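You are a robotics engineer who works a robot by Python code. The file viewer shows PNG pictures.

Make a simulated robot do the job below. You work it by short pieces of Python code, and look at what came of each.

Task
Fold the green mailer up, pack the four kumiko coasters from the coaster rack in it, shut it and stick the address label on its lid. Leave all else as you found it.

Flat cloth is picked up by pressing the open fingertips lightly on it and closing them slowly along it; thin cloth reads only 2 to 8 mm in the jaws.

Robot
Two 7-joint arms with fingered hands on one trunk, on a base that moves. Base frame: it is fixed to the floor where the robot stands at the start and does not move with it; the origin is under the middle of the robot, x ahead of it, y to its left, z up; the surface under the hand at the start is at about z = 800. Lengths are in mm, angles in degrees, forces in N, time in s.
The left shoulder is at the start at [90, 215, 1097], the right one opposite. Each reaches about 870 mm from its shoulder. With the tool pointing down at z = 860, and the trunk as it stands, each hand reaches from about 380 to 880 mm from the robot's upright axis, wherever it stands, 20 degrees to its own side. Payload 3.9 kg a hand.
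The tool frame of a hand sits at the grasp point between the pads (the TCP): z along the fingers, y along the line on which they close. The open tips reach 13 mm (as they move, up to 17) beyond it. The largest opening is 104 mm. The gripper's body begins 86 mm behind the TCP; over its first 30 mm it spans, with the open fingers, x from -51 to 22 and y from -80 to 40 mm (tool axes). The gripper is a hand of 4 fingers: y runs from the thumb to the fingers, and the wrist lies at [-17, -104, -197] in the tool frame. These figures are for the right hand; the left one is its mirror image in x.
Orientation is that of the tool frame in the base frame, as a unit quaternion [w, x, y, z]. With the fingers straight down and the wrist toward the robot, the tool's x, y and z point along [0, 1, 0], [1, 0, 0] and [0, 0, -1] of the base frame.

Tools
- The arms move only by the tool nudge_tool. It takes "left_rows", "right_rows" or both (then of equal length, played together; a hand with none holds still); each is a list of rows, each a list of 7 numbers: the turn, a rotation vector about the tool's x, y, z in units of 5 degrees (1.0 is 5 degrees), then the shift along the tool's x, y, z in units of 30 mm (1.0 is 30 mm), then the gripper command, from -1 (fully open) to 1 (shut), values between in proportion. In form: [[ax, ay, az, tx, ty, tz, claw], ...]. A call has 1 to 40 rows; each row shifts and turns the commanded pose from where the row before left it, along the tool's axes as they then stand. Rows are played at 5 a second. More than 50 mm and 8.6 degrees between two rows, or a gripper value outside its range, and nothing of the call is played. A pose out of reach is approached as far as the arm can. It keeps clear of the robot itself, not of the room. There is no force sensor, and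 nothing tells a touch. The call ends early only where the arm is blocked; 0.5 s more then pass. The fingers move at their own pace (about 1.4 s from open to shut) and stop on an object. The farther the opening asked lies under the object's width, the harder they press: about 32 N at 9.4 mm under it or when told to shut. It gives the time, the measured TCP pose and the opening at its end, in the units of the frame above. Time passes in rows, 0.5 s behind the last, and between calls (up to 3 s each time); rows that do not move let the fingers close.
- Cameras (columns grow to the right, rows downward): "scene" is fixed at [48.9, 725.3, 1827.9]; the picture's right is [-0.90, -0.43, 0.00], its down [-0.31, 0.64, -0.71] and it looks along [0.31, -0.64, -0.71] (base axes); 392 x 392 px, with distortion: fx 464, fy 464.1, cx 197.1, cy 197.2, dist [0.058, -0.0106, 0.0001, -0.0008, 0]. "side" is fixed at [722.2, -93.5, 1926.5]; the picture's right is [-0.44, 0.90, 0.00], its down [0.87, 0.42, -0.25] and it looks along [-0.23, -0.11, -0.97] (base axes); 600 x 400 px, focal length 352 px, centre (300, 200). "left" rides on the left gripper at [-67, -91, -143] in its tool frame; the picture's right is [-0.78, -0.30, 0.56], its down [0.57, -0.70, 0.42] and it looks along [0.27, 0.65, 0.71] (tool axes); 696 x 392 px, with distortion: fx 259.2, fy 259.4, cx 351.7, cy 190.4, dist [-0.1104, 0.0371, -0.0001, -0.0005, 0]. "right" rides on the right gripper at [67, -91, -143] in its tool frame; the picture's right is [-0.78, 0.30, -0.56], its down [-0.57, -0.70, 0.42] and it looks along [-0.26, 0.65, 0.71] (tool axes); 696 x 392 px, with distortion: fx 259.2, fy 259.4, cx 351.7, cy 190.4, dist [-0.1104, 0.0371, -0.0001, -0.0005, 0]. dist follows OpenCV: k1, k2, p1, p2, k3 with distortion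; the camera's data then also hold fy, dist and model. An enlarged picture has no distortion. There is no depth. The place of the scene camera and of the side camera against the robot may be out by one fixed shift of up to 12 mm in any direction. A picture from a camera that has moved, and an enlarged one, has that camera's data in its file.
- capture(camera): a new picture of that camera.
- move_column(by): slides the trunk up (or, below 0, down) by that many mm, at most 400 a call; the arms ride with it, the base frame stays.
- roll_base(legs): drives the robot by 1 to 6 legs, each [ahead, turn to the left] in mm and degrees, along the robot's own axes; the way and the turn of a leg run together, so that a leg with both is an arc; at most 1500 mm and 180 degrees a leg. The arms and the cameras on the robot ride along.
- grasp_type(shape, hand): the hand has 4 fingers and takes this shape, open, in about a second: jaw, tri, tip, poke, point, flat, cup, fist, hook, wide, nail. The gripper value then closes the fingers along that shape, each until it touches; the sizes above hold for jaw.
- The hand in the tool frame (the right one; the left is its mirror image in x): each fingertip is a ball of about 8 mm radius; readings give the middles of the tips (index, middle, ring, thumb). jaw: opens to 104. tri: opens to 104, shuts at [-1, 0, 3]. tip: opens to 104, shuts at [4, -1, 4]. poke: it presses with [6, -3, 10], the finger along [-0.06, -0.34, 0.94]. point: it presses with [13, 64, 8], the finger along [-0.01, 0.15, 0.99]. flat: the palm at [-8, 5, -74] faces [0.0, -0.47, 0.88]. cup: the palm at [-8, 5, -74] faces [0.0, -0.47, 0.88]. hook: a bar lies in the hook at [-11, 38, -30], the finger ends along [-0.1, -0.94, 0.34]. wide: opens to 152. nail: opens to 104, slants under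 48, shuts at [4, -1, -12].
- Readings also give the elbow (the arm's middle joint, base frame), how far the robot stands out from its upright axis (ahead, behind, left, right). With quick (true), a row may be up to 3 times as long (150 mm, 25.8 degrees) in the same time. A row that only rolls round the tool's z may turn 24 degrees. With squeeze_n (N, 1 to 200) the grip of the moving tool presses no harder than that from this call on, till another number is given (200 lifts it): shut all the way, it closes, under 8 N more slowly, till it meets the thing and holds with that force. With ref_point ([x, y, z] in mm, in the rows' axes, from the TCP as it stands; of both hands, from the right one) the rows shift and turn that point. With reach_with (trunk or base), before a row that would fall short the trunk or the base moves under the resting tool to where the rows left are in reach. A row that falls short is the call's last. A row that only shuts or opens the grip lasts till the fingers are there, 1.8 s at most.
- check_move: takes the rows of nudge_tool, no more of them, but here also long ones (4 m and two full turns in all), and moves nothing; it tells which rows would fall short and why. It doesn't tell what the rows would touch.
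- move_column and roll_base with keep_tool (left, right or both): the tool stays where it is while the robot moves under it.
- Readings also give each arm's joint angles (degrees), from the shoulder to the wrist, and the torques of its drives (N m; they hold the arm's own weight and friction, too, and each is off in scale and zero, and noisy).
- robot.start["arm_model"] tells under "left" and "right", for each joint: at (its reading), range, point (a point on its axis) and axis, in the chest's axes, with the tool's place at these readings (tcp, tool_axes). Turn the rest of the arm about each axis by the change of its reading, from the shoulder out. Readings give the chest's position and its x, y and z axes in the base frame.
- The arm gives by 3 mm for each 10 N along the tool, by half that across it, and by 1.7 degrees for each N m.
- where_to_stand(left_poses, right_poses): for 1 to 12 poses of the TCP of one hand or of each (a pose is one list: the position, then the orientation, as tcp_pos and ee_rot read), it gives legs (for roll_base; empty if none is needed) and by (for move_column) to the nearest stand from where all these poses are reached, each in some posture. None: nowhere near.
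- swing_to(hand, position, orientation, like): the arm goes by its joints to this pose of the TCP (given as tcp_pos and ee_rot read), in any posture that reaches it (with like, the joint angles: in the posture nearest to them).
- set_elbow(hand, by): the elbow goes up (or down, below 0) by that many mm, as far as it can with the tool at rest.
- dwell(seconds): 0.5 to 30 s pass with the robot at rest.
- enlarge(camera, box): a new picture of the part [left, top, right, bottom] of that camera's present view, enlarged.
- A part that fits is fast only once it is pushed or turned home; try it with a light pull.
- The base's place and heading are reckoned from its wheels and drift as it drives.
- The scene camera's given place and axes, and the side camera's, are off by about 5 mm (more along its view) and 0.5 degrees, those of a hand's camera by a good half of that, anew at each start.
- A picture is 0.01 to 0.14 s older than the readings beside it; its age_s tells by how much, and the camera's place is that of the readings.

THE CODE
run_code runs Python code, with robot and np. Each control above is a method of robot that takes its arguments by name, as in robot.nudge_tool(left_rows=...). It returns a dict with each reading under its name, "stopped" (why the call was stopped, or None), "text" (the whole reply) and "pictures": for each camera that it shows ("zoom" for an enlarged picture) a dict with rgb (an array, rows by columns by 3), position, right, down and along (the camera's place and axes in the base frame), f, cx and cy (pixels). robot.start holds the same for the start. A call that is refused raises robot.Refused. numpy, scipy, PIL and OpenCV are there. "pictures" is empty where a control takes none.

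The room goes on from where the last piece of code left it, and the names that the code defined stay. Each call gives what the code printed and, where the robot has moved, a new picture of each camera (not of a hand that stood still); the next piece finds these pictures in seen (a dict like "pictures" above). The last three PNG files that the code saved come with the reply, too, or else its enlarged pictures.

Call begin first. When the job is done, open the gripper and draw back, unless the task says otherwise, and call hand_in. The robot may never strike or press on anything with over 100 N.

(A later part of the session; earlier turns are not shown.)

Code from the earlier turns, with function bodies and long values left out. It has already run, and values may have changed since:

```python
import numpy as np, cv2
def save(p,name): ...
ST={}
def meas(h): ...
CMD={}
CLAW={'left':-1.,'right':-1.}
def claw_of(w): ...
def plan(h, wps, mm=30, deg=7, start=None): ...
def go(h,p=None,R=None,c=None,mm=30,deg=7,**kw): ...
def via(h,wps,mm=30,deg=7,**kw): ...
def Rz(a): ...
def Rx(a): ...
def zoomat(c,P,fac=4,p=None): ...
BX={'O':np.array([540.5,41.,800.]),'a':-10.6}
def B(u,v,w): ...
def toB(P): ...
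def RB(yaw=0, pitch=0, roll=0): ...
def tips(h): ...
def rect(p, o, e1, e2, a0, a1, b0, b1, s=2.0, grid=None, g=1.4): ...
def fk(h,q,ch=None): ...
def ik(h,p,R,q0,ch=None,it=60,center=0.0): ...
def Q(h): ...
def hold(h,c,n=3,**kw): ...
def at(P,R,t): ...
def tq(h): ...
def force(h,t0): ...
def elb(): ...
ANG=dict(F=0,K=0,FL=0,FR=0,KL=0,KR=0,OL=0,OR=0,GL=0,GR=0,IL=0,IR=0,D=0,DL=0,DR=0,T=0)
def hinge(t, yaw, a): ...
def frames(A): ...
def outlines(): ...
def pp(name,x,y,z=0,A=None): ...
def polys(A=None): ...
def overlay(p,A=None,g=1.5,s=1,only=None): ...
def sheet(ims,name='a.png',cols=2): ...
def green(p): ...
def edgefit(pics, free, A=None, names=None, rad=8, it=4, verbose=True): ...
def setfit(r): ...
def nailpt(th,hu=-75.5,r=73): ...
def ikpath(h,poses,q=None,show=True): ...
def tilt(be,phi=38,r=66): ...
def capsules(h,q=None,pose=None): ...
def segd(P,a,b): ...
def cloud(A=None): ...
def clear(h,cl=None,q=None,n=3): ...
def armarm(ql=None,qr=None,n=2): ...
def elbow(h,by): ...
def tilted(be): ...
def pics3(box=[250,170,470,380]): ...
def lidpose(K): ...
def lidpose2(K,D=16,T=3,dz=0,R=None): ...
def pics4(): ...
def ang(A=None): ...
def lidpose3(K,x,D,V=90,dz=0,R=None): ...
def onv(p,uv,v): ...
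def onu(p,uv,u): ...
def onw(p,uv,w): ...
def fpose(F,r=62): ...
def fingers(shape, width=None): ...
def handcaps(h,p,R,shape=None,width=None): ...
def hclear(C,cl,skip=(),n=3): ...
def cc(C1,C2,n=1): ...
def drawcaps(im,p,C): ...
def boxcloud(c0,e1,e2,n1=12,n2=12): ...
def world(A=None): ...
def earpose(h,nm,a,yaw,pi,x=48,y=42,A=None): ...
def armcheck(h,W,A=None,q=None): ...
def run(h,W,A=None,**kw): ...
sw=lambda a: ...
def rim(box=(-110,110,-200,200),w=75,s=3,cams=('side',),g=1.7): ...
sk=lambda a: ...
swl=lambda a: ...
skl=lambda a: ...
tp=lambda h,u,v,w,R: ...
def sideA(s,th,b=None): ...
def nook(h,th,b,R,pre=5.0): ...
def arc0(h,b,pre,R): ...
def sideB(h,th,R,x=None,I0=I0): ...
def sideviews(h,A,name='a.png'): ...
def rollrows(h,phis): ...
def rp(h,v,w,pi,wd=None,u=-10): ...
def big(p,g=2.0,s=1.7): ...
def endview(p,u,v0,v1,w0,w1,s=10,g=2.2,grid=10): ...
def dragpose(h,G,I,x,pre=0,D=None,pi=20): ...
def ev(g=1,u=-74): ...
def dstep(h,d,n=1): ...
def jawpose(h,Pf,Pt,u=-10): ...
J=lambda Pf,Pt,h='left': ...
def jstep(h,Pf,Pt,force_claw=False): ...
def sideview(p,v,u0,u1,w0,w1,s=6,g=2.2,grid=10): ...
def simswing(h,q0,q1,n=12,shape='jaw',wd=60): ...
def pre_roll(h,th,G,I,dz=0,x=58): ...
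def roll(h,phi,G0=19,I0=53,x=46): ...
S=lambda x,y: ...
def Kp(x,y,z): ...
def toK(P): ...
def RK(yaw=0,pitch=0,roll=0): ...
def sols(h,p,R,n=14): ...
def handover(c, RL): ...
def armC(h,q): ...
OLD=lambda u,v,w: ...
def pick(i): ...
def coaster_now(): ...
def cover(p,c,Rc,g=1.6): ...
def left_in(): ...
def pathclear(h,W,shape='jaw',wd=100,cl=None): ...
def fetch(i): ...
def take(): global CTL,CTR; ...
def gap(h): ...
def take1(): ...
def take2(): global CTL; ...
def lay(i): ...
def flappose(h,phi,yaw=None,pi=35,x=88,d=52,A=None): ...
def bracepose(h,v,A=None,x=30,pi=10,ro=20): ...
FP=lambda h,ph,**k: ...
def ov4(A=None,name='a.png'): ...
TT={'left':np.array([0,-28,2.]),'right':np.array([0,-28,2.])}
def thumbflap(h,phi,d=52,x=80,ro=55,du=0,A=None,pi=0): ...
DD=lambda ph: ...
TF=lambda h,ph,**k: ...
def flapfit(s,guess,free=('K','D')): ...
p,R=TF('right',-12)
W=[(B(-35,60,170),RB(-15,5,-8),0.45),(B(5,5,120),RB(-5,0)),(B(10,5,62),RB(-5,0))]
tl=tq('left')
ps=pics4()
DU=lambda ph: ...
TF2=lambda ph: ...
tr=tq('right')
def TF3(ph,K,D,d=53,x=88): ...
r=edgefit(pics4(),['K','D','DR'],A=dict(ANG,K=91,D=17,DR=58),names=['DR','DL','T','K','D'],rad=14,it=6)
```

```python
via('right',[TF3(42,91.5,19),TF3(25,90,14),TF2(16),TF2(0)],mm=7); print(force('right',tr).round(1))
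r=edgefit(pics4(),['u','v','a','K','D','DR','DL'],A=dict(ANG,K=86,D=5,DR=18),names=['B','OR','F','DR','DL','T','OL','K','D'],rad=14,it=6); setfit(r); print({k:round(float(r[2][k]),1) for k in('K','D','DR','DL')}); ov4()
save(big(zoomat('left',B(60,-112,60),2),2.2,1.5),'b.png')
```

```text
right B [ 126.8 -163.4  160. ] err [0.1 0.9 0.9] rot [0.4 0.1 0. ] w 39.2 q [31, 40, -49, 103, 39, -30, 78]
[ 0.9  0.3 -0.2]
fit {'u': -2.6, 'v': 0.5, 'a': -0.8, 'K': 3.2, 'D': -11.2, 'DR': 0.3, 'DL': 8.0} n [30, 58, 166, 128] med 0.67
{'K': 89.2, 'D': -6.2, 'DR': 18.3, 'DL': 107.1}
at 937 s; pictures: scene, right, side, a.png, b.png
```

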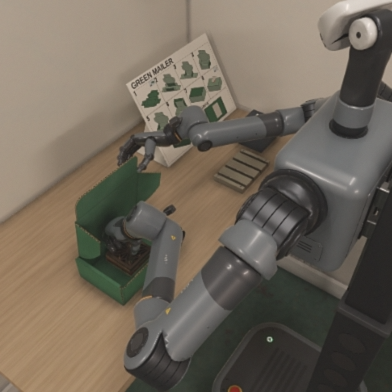

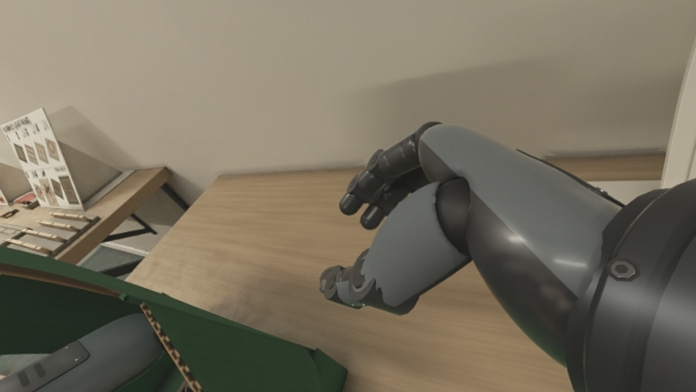

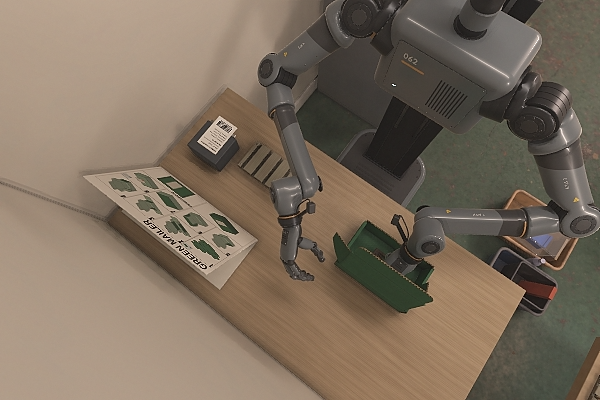

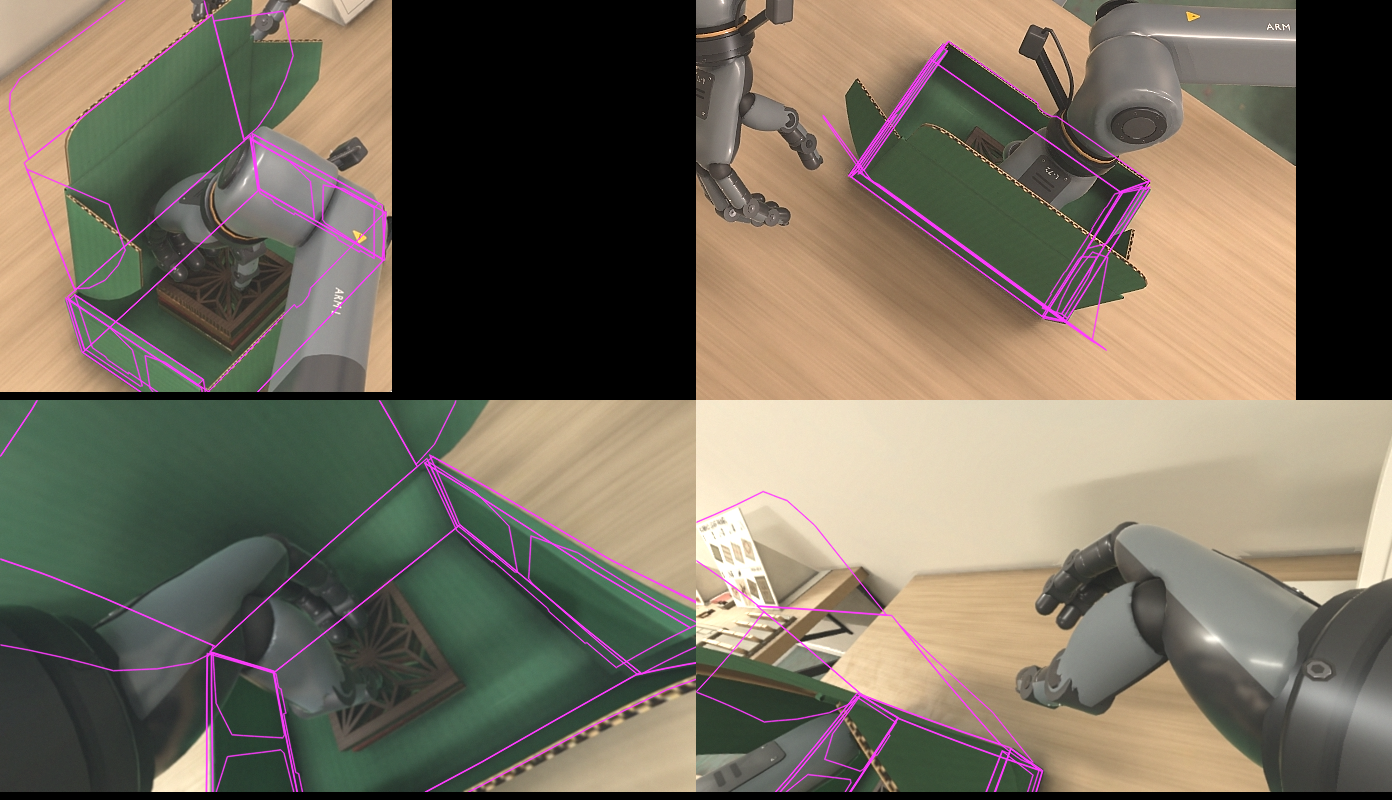

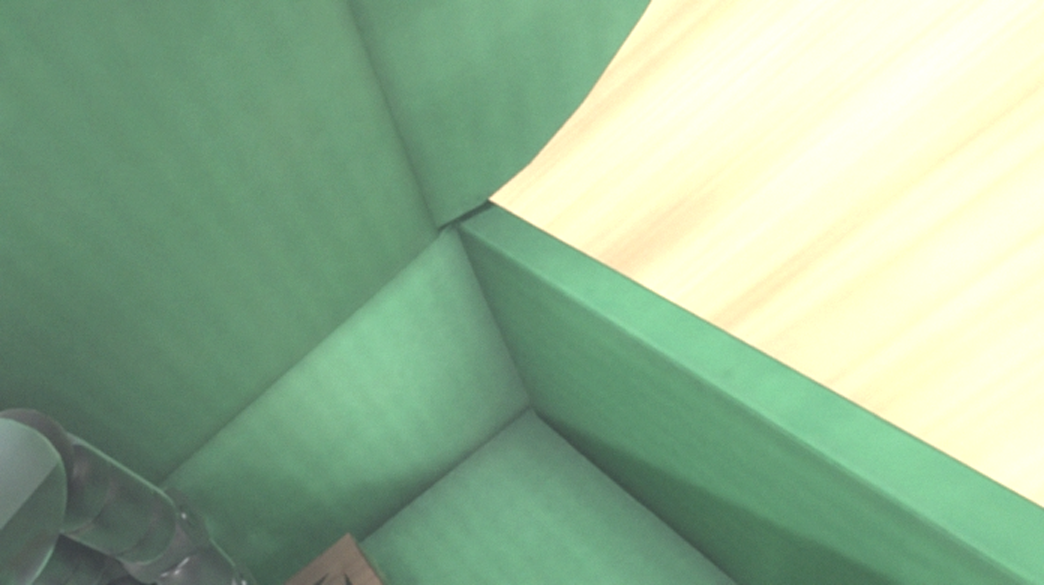

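```python
ANG.update(K=90,D=13,DR=25,DL=99,T=0)
ps=pics4()
r=edgefit(ps,['u','v','a','K','D','DR','DL'],names=['B','OR','F','DR','DL','T','OL','K','D'],rad=14,it=6); setfit(r)
r=edgefit(ps,['u','v','a','K','D','DR','DL','T'],names=['B','OR','F','DR','DL','T','OL','K','D'],rad=5,it=4); setfit(r)
print(BX,{k:round(float(r[2][k]),1) for k in('K','D','DR','DL','T')}); ov4()
print(hclear(handcaps('left',*meas('left'),'jaw',29),{k:v for k,v in world().items() if k in('D','K','DL','DR','T')},n=4))
```

```text
fit {'u': -0.0, 'v': 0.0, 'a': 0.0, 'K': -0.6, 'D': -2.1, 'DR': 4.4, 'DL': 0.2} n [30, 79, 236, 206] med 0.67
fit {'u': 0.0, 'v': -0.2, 'a': -0.0, 'K': 0.2, 'D': -0.7, 'DR': 0.6, 'DL': -0.2, 'T': 1.7} n [29, 80, 237, 201] med 0.65
{'O': array([547.2,  96.3, 800. ]), 'a': np.float64(-10.419325166188312)} {'K': 89.5, 'D': 10.3, 'DR': 30.0, 'DL': 99.0, 'T': 1.7}
[(13, 'R0', 'D'), (14, 'M0', 'D'), (14, 'R1', 'D'), (15, 'M1', 'D')]
at 937 s; pictures: a.png
```

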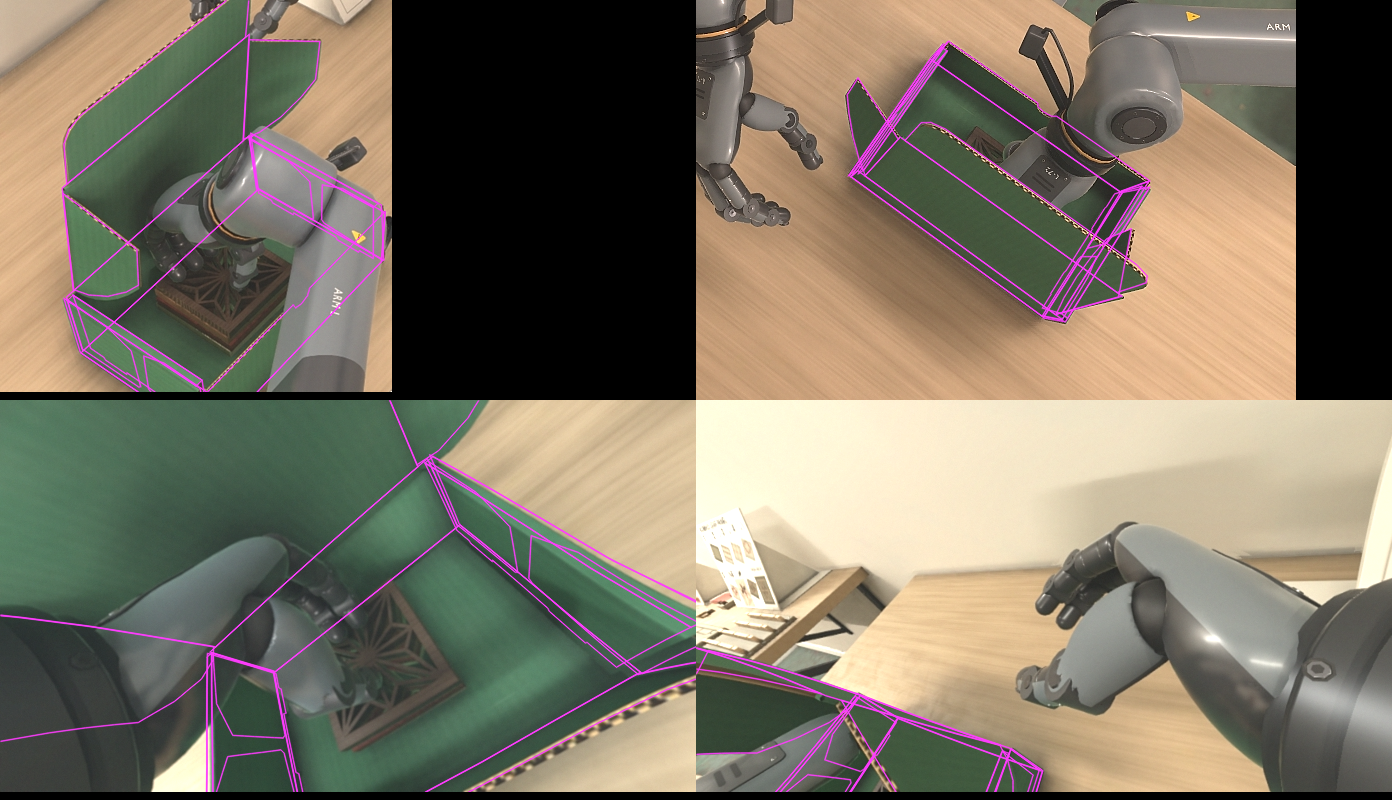

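```python
Rh=RB(0,-14)
print(hclear(handcaps('left',B(21,5,57),Rh,'jaw',29),{k:v for k,v in world(dict(ANG,K=88,D=2)).items() if k in('D','K','DL','DR','T')},n=4))
go('left',B(10,5,60),RB(-3,-3),mm=6,verbose=False,tol=25)
run('left',[(B(22,5,65),Rh)],mm=4,deg=3); tl=tq('left')
go('left',B(22,5,48),mm=4,tol=25); print(force('left',tl).round(1),toB(tips('left')).round(1).tolist())
ps=pics4()
r=edgefit(ps,['u','v','a','K','D','DR'],A=dict(ANG,K=88,D=4),names=['B','OR','F','DR','DL','T','OL','K','D'],rad=14,it=6); setfit(r)
print({k:round(float(r[2][k]),1) for k in('K','D','DR','DL','T')}); ov4()
```

```text
[(0, 'M0', 'D'), (2, 'I0', 'D'), (3, 'R0', 'K'), (4, 'I1', 'K')]
arm left margin 23 [(28, 'wr', 'T')]
  left B [21.2  3.7 65. ] err [-0.8 -1.3  0. ] rot [-0.1 -0.1 -0. ] w 30.7 q [22, 59, -48, 122, 34, -75, 61]
  left B [24.   3.  54.4] err [ 2.  -2.   6.4] rot [-0.6 -1.   0. ] w 29.0 q [22, 58, -49, 120, 32, -73, 61]
[ 2.8  1.9 12.8] [[41.3, -5.0, 47.8], [44.6, 14.1, 46.5], [45.2, 34.1, 49.0], [0.8, 1.8, 56.7]]
fit {'u': 13.9, 'v': 1.5, 'a': -2.0, 'K': 2.8, 'D': 1.3, 'DR': -1.5} n [21, 57, 219, 219] med 0.65
{'K': 90.8, 'D': 5.3, 'DR': 28.5, 'DL': 99.0, 'T': 1.7}
at 941 s; pictures: scene, left, side, a.png
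```

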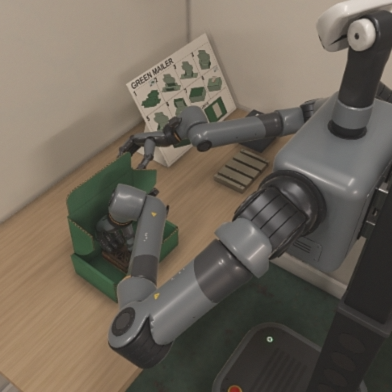

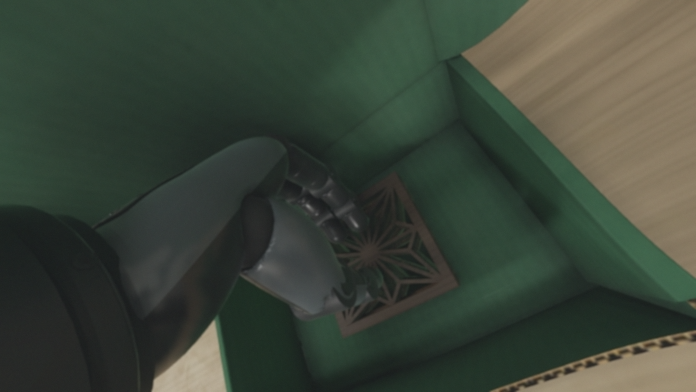

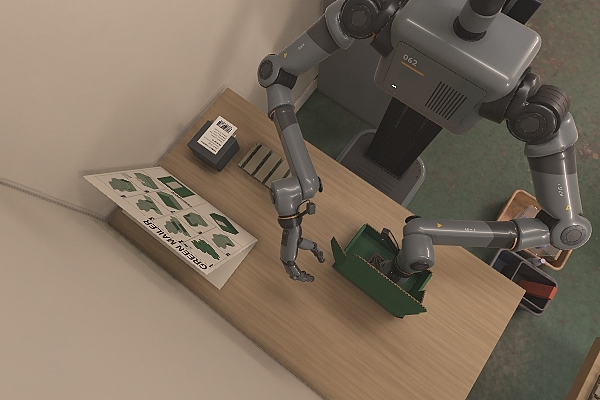

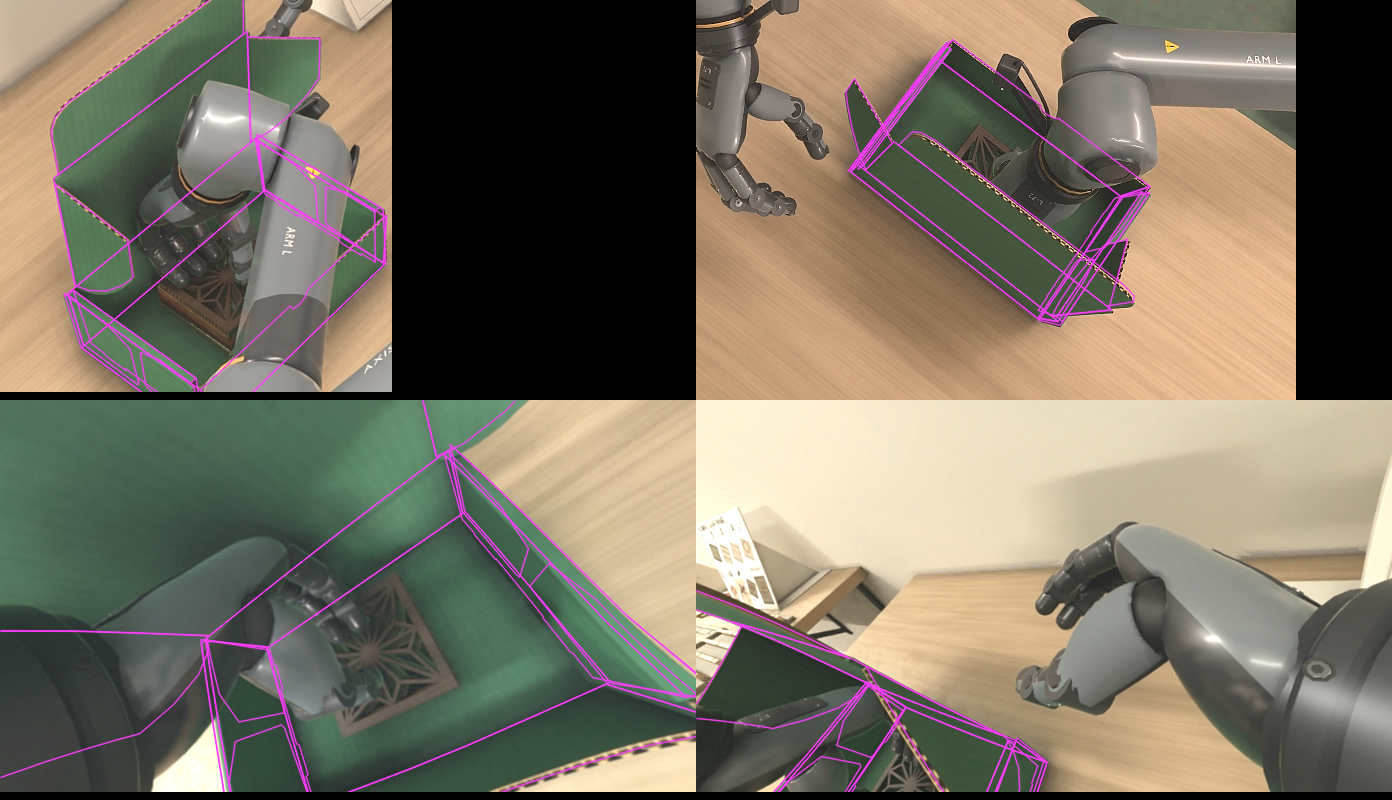

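```python
go('left',CMD['left'][0]+[0,0,-4],mm=2,tol=25,verbose=False); print(force('left',tl).round(1))
K0,D0=ANG['K'],ANG['D']+1
tr=tq('right')
via('right',[TF3(ph,K0,D0,d=DD(ph)-1,x=84) for ph in (15,28,40,52,64)],mm=6); F=force('right',tr); print(F.round(1))
assert np.linalg.norm(F)<11
via('right',[TF3(ph,K0,D0,d=DD(ph),x=84) for ph in (75,83,90,100)],mm=5); print(force('right',tr).round(1),toB(tips('right')).round(1).tolist())
r=edgefit(pics4(),['u','v','a','K','D','DR'],A=dict(ANG,DR=102),names=['B','OR','F','DR','DL','T','OL','K','D'],rad=12,it=6)
print({k:round(float(r[2][k]),1) for k in('K','D','DR','DL','T')}); ov4(r[2])
```

```text
[ 2.4  1.6 19.3]
  right B [  50.8 -143.3  158.6] err [0.3 0.3 0.8] rot [ 0.2 -0.1  0.1] w 39.2 q [17, 36, -47, 116, 20, -37, 87]
[ 8.4 -0.8 -0.2]
  right B [  47.7 -113.1  159.1] err [-1.2 -0.2  1.5] rot [ 0.1 -0.1  0.2] w 40.8 q [19, 30, -48, 113, 16, -39, 88]
[ 6.8 -0.8 -0.4] [[75.7, -104.2, 164.6], [75.8, -116.5, 147.9], [75.9, -130.0, 132.6], [18.9, -111.4, 159.1]]
fit {'u': 0.7, 'v': -0.7, 'a': 0.3, 'K': -5.3, 'D': 7.5, 'DR': -2.4} n [22, 38, 188, 220] med 0.78
{'K': 85.5, 'D': 12.8, 'DR': 99.6, 'DL': 99.0, 'T': 1.7}
at 948 s; pictures: scene, right, side, a.png
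```

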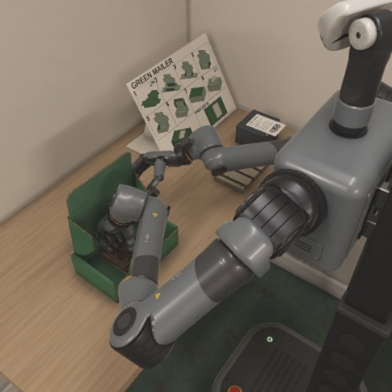

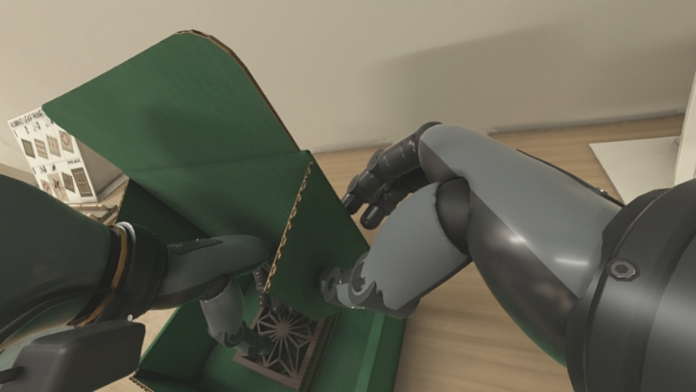

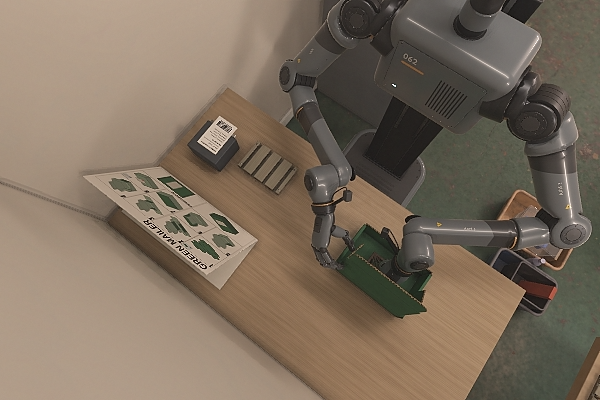

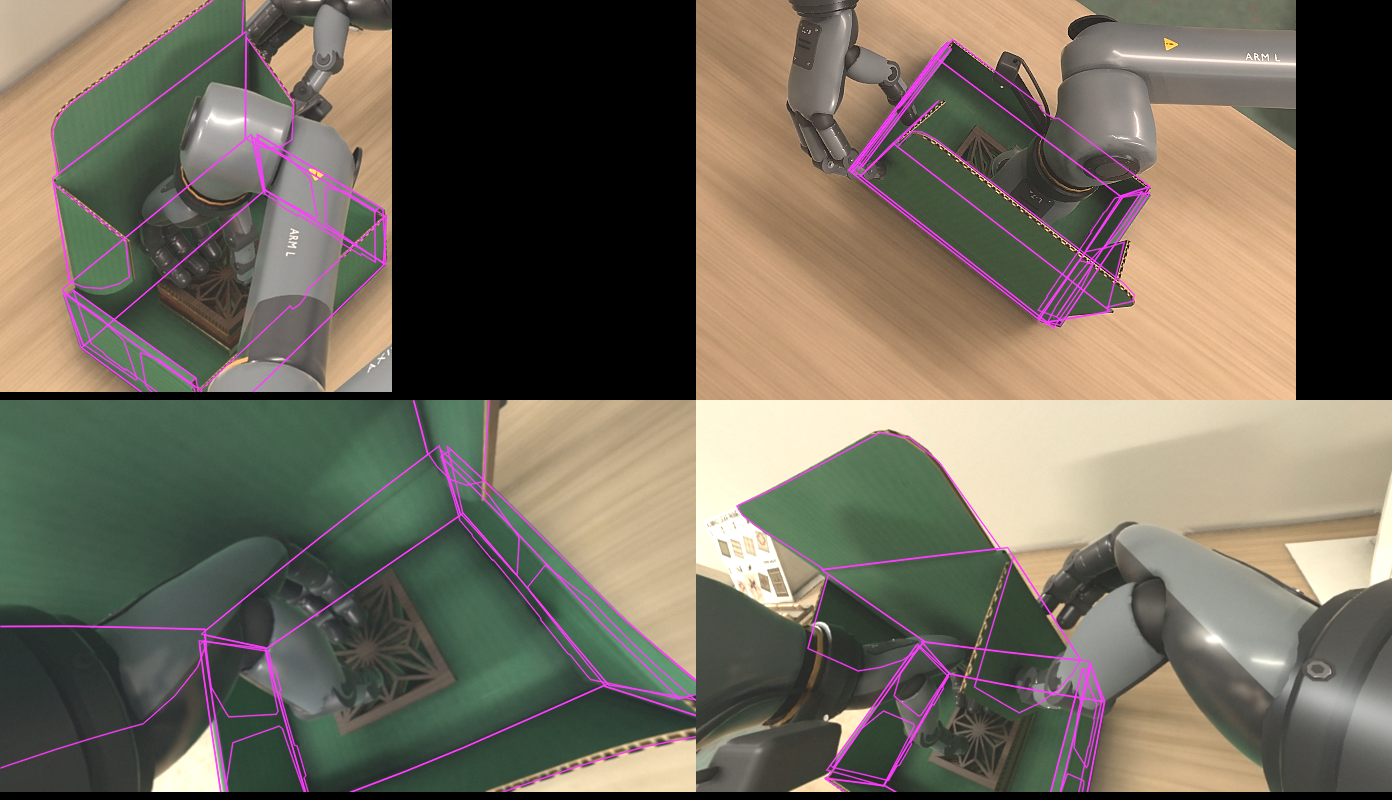

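```python
print(cc(handcaps('right',*TF3(132,K0,D0,d=DD(132),x=84),'jaw',40),handcaps('left',*meas('left'),'jaw',29)))
via('right',[TF3(ph,K0,D0,d=DD(ph),x=84) for ph in (108,116,123,128,131)],mm=5,verbose=False); print(force('right',tr).round(1))
via('right',[TF3(ph,K0,D0,d=DD(ph),x=84) for ph in (120,108,97,86,76,66)],mm=8,verbose=False)
r=edgefit(pics4(),['u','v','a','K','D','DR'],A=dict(ANG,DR=92),names=['B','OR','F','DR','DL','T','OL','K','D'],rad=12,it=6); setfit(r)
print({k:round(float(r[2][k]),1) for k in('K','D','DR','DL','T')}); ov4()
```

```text
[(47, 'T0', 'cam')]
[ 5.6 -3.3 -0.7]
fit {'u': -0.1, 'v': 0.2, 'a': 0.0, 'K': -0.3, 'D': -0.7, 'DR': -3.6} n [12, 89, 200, 210] med 0.67
{'K': 90.5, 'D': 4.5, 'DR': 88.4, 'DL': 99.0, 'T': 1.7}
at 953 s; pictures: scene, right, side, a.png
```

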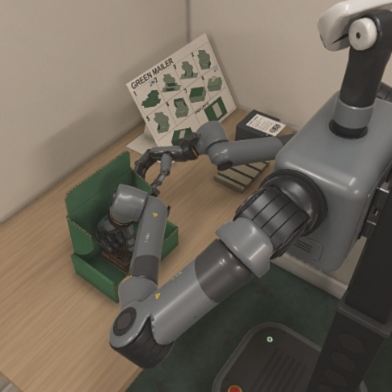

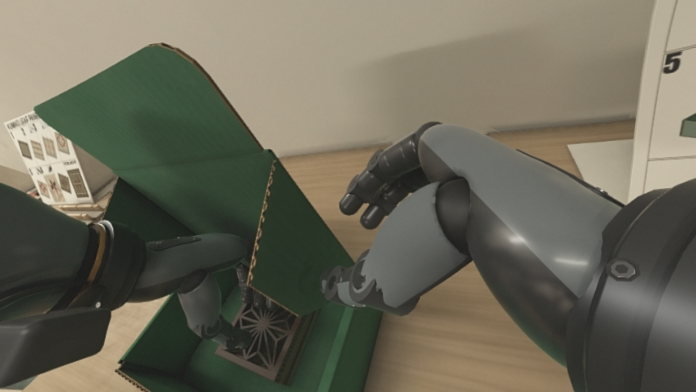

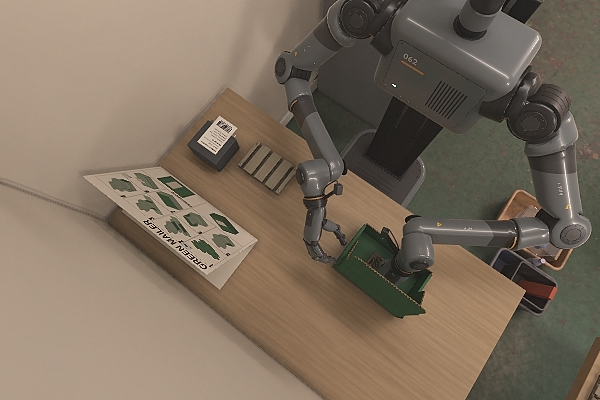

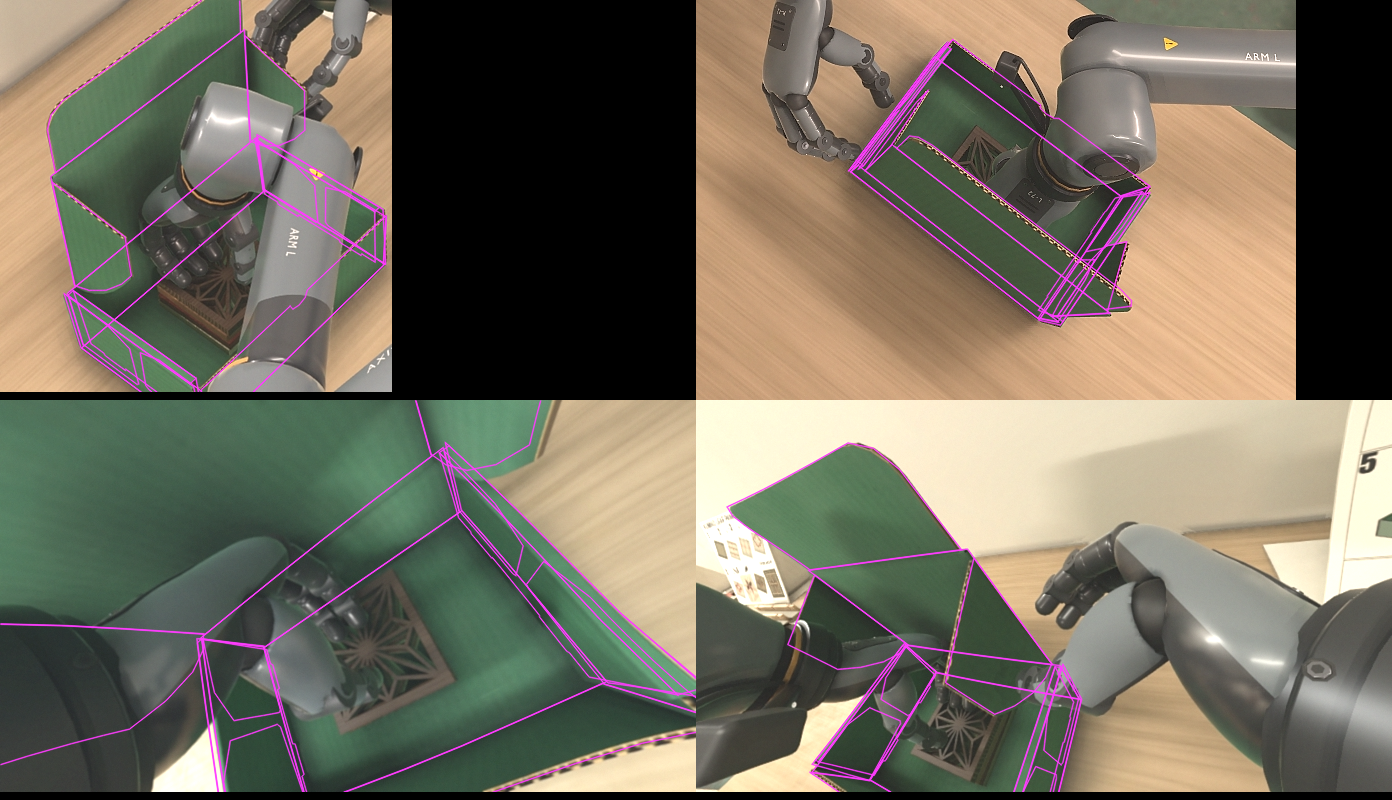

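```python
via('right',[TF3(ph,K0,D0,d=DD(ph),x=84) for ph in (80,92,104,116,126,132,132.5,133)],mm=7,verbose=False)
via('right',[TF3(ph,K0,D0,d=DD(ph),x=84) for ph in (120,108,97,86,76,66)],mm=8,verbose=False)
p,R=CMD['right']; go('right',p+Rz(BX['a'])@[-5,-45,25],mm=20,verbose=False)
r=edgefit(pics4(),['u','v','a','K','D','DR'],A=dict(ANG,DR=92),names=['B','OR','F','DR','DL','T','OL','K','D'],rad=10,it=6); setfit(r)
print({k:round(float(r[2][k]),1) for k in('K','D','DR','DL','T')})
zz=zoomat('right',B(50,-109,140),2)
f=frames(ANG)['DR']; o=B(*f[:3,3]); e1=Rz(BX['a'])@f[:3,1]; e2=Rz(BX['a'])@f[:3,0]
im=rect(zz,o-1.2*(Rz(BX['a'])@f[:3,2]),e1,e2,-20,160,-20,85,4,10,2.6)
ol=np.array([[(85-a)*4,(160-b)*4] for a,b in outlines()['DR']]).astype(np.int32); im=np.ascontiguousarray(im); cv2.polylines(im,[ol],True,(255,0,255),1)
sheet([im,overlay(zz,g=2.0)],'a.png',2)
```

```text
fit {'u': 0.3, 'v': -0.1, 'a': -0.2, 'K': 0.1, 'D': -0.2, 'DR': 3.3} n [23, 117, 209, 218] med 0.7
{'K': 90.6, 'D': 4.4, 'DR': 95.3, 'DL': 99.0, 'T': 1.7}
at 960 s; pictures: scene, right, side, a.png
```

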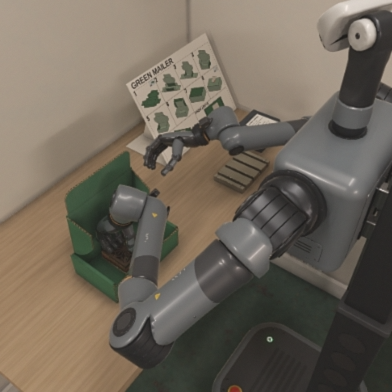

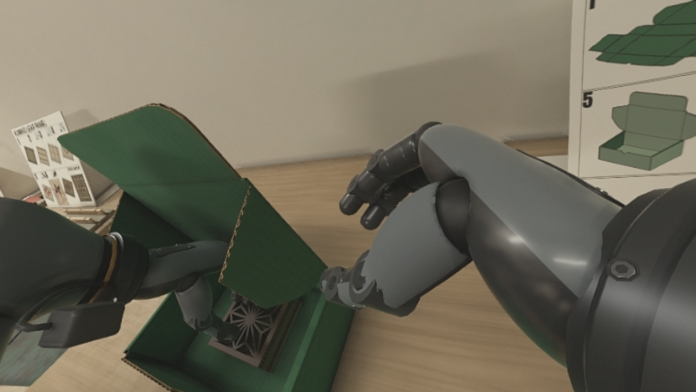

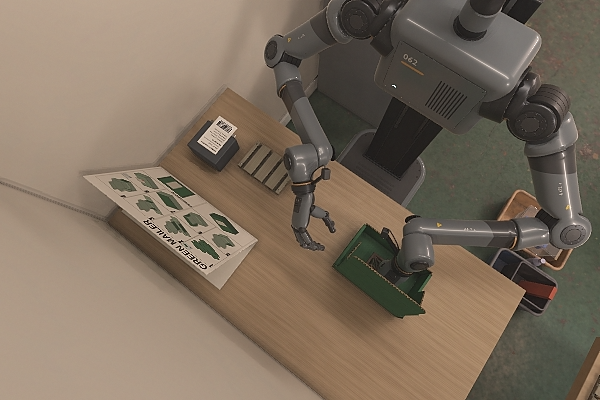

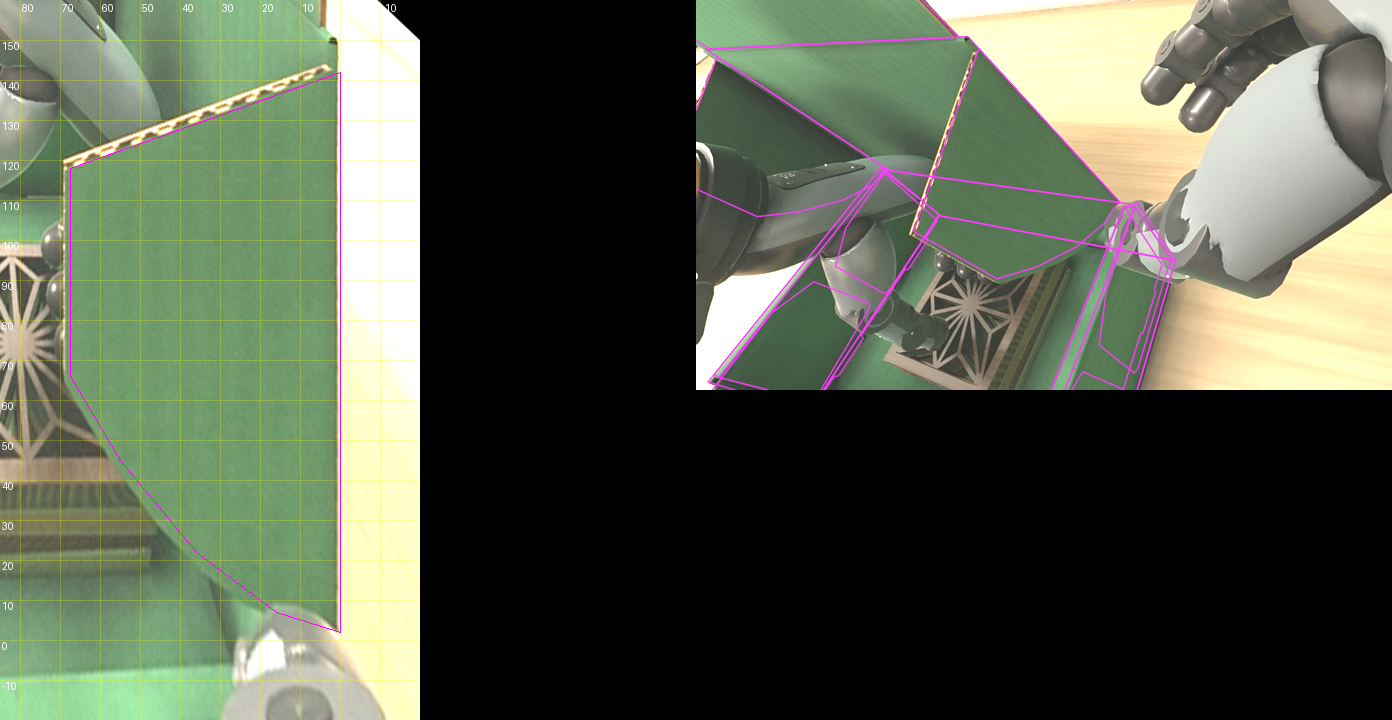

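```python
W=[(B(-30,-200,175),RB(45,10,25),claw_of(36)),(B(-45,-150,140),RB(85,18,3)),(B(-45,-120,110),RB(90,18)),(B(-45,-117,52),RB(90,18))]
CLh=handcaps('left',*meas('left'),'jaw',29)
print(pathclear('right',W,'jaw',36),min(cc(handcaps('right',p,R,'jaw',36),CLh)[0] for p,R,_ in plan('right',W,25,8)))
run('right',W[:3],mm=22,deg=6)
e=meas('right')[0]-CMD['right'][0]; go('right',W[3][0]-e,mm=12,verbose=False)
hold('right',1.0,5,squeeze_n=22); print(toB(tips('right')).round(1).tolist())
def tuckpose(lam,T,x=46,v=12,lag=0,K=89.5):
    A=dict(ANG,K=K,D=lam-K,T=T); R=RB(0,lam+T-90-lag); return at(B(*pp('T',x,v,0,A)),R,(0,0,3)),R,A
CRh=handcaps('right',*meas('right'),'jaw',8); q=Q('left')
TP=[(95,2,0),(92,14,0),(88,30,2),(84,48,4),(81,66,6),(79,82,8),(78,96,10)]
for lam,T,lag in TP:
    p,R,A=tuckpose(lam,T,lag=lag);q,e=ik('left',p,R,q,None,80,0.1);C=handcaps('left',p,R,'jaw',3)
    print(lam,T,toB(p).round(),q.round(),round(e),toB(fk('left',q)[2][3]).round(),hclear(C,{k:v for k,v in world(A).items() if k!='T'},n=1),cc(C,CRh),hclear(armC('left',q),world(A),n=1),armarm(q,None,1))
```

```text
[(1, 'R0', 'DR'), (1, 'R0', 'DR')] (21, 'M0', 'cam')
arm right margin 12 [(104, 'upper', 'wall'), (144, 'upper', 'wall')]
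  right B [ -45.  -115.4  109.9] err [ 0.   4.6 -0.1] rot [ 0.3  0.2 -0.1] w 36.7 q [56, 51, -78, 117, 84, -25, -22]
  right B [ -45.2 -119.2   52.7] err [-0.2  2.4  0.6] rot [0.1 0.1 0.1] w 6.8 q [53, 47, -81, 111, 86, -22, -29]
[[-53.9, -108.3, 53.0], [-34.8, -107.5, 52.6], [-14.9, -106.9, 56.9], [-45.1, -128.2, 48.0]]
95 2 [ 59.  12. 276.] [ 33.  74. -34. 135.  42. -75.  64.] 0 [-300.  283.  387.] [(37, 'I2', 'D')] [(181, 'T2', 'b2')] [(160, 'wr', 'T')] [(193, 'th', 'b2')]
92 14 [ 59.  12. 275.] [ 25.  74. -33. 138.  27. -70.  68.] 0 [-323.  287.  371.] [(37, 'I2', 'D')] [(179, 'T2', 'b2')] [(159, 'wr', 'T')] [(184, 'th', 'b2')]
88 30 [ 60.  12. 271.] [ 14.  69. -31. 139.   8. -64.  70.] 0 [-349.  283.  336.] [(37, 'I2', 'D')] [(177, 'T2', 'R0')] [(159, 'wr', 'T')] [(172, 'th', 'b2')]
84 48 [ 60.  12. 263.] [  3.  61. -30. 136. -16. -55.  74.] 0 [-386.  266.  289.] [(36, 'M2', 'D')] [(164, 'cam', 'b1')] [(159, 'wr', 'T')] [(155, 'th', 'b2')]
81 66 [ 60.  12. 253.] [ -7.  48. -26. 128. -45. -40.  82.] 0 [-434.  227.  237.] [(36, 'I2', 'D')] [(126, 'cam', 'b1')] [(131, 'fore', 'F')] [(120, 'cam', 'b1')]
79 82 [ 60.  12. 241.] [-14.  37. -20. 118. -83. -27. 110.] 0 [-466.  184.  205.] [(36, 'I2', 'D')] [(90, 'cam', 'I0')] [(81, 'fore', 'F')] [(84, 'cam', 'b1')]
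78 96 [ 60.  12. 230.] [ -3.  54. -36. 110. -94. -51. 133.] 0 [-413.  245.  257.] [(35, 'M2', 'D')] [(59, 'cam', 'I0')] [(44, 'fore', 'F')] [(55, 'cam', 'b1')]
at 969 s; pictures: scene, right, side
```

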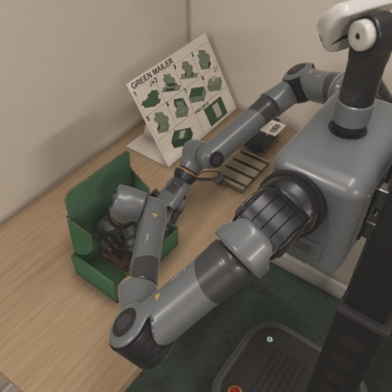

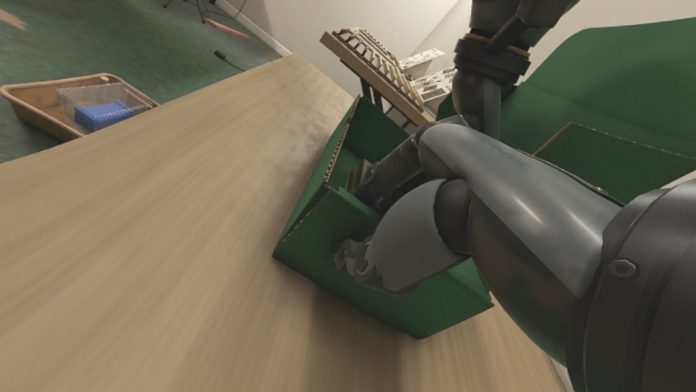

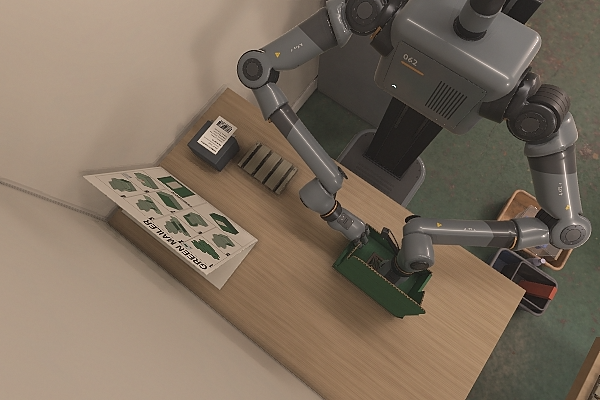

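```python
import inspect
ov4(ANG,'a.png')
sheet([p['rgb'] for p in pics4()],'b.png',2)
print(CMD, CLAW)
for h in ['left','right']:
    print(h, toB(CMD[h][0]) if isinstance(CMD[h],(tuple,list)) else CMD[h])
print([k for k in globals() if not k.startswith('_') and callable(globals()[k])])
```

```text
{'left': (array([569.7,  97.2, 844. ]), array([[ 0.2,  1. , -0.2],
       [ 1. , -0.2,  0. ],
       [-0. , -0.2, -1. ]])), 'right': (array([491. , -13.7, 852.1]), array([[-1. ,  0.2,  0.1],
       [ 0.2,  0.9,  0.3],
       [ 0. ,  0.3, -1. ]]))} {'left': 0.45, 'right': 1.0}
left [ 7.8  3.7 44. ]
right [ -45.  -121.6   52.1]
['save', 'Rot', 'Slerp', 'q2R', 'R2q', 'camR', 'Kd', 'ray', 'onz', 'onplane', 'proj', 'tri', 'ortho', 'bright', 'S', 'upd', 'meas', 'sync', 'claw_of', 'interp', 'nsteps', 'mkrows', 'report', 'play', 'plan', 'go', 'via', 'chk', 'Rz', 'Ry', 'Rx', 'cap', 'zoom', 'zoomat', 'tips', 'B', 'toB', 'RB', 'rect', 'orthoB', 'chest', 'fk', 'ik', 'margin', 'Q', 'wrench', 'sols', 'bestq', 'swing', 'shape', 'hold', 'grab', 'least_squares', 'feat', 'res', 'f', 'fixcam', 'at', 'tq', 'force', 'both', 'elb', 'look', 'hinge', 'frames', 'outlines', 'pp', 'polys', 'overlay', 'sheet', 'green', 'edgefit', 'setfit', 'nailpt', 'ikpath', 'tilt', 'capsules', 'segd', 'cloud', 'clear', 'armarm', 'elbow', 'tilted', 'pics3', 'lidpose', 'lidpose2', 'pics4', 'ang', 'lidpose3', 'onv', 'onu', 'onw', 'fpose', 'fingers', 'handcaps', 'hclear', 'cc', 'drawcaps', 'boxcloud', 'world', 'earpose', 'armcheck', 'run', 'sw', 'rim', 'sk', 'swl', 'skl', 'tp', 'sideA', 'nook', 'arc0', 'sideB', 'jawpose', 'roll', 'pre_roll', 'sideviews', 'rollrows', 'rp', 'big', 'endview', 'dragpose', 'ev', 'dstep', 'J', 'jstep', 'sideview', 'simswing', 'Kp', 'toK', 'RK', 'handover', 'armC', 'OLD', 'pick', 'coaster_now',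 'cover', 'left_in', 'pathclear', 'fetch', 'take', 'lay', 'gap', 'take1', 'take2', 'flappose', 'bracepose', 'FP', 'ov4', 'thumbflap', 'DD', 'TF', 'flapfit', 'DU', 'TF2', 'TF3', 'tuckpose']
at 969 s; pictures: a.png, b.png
```

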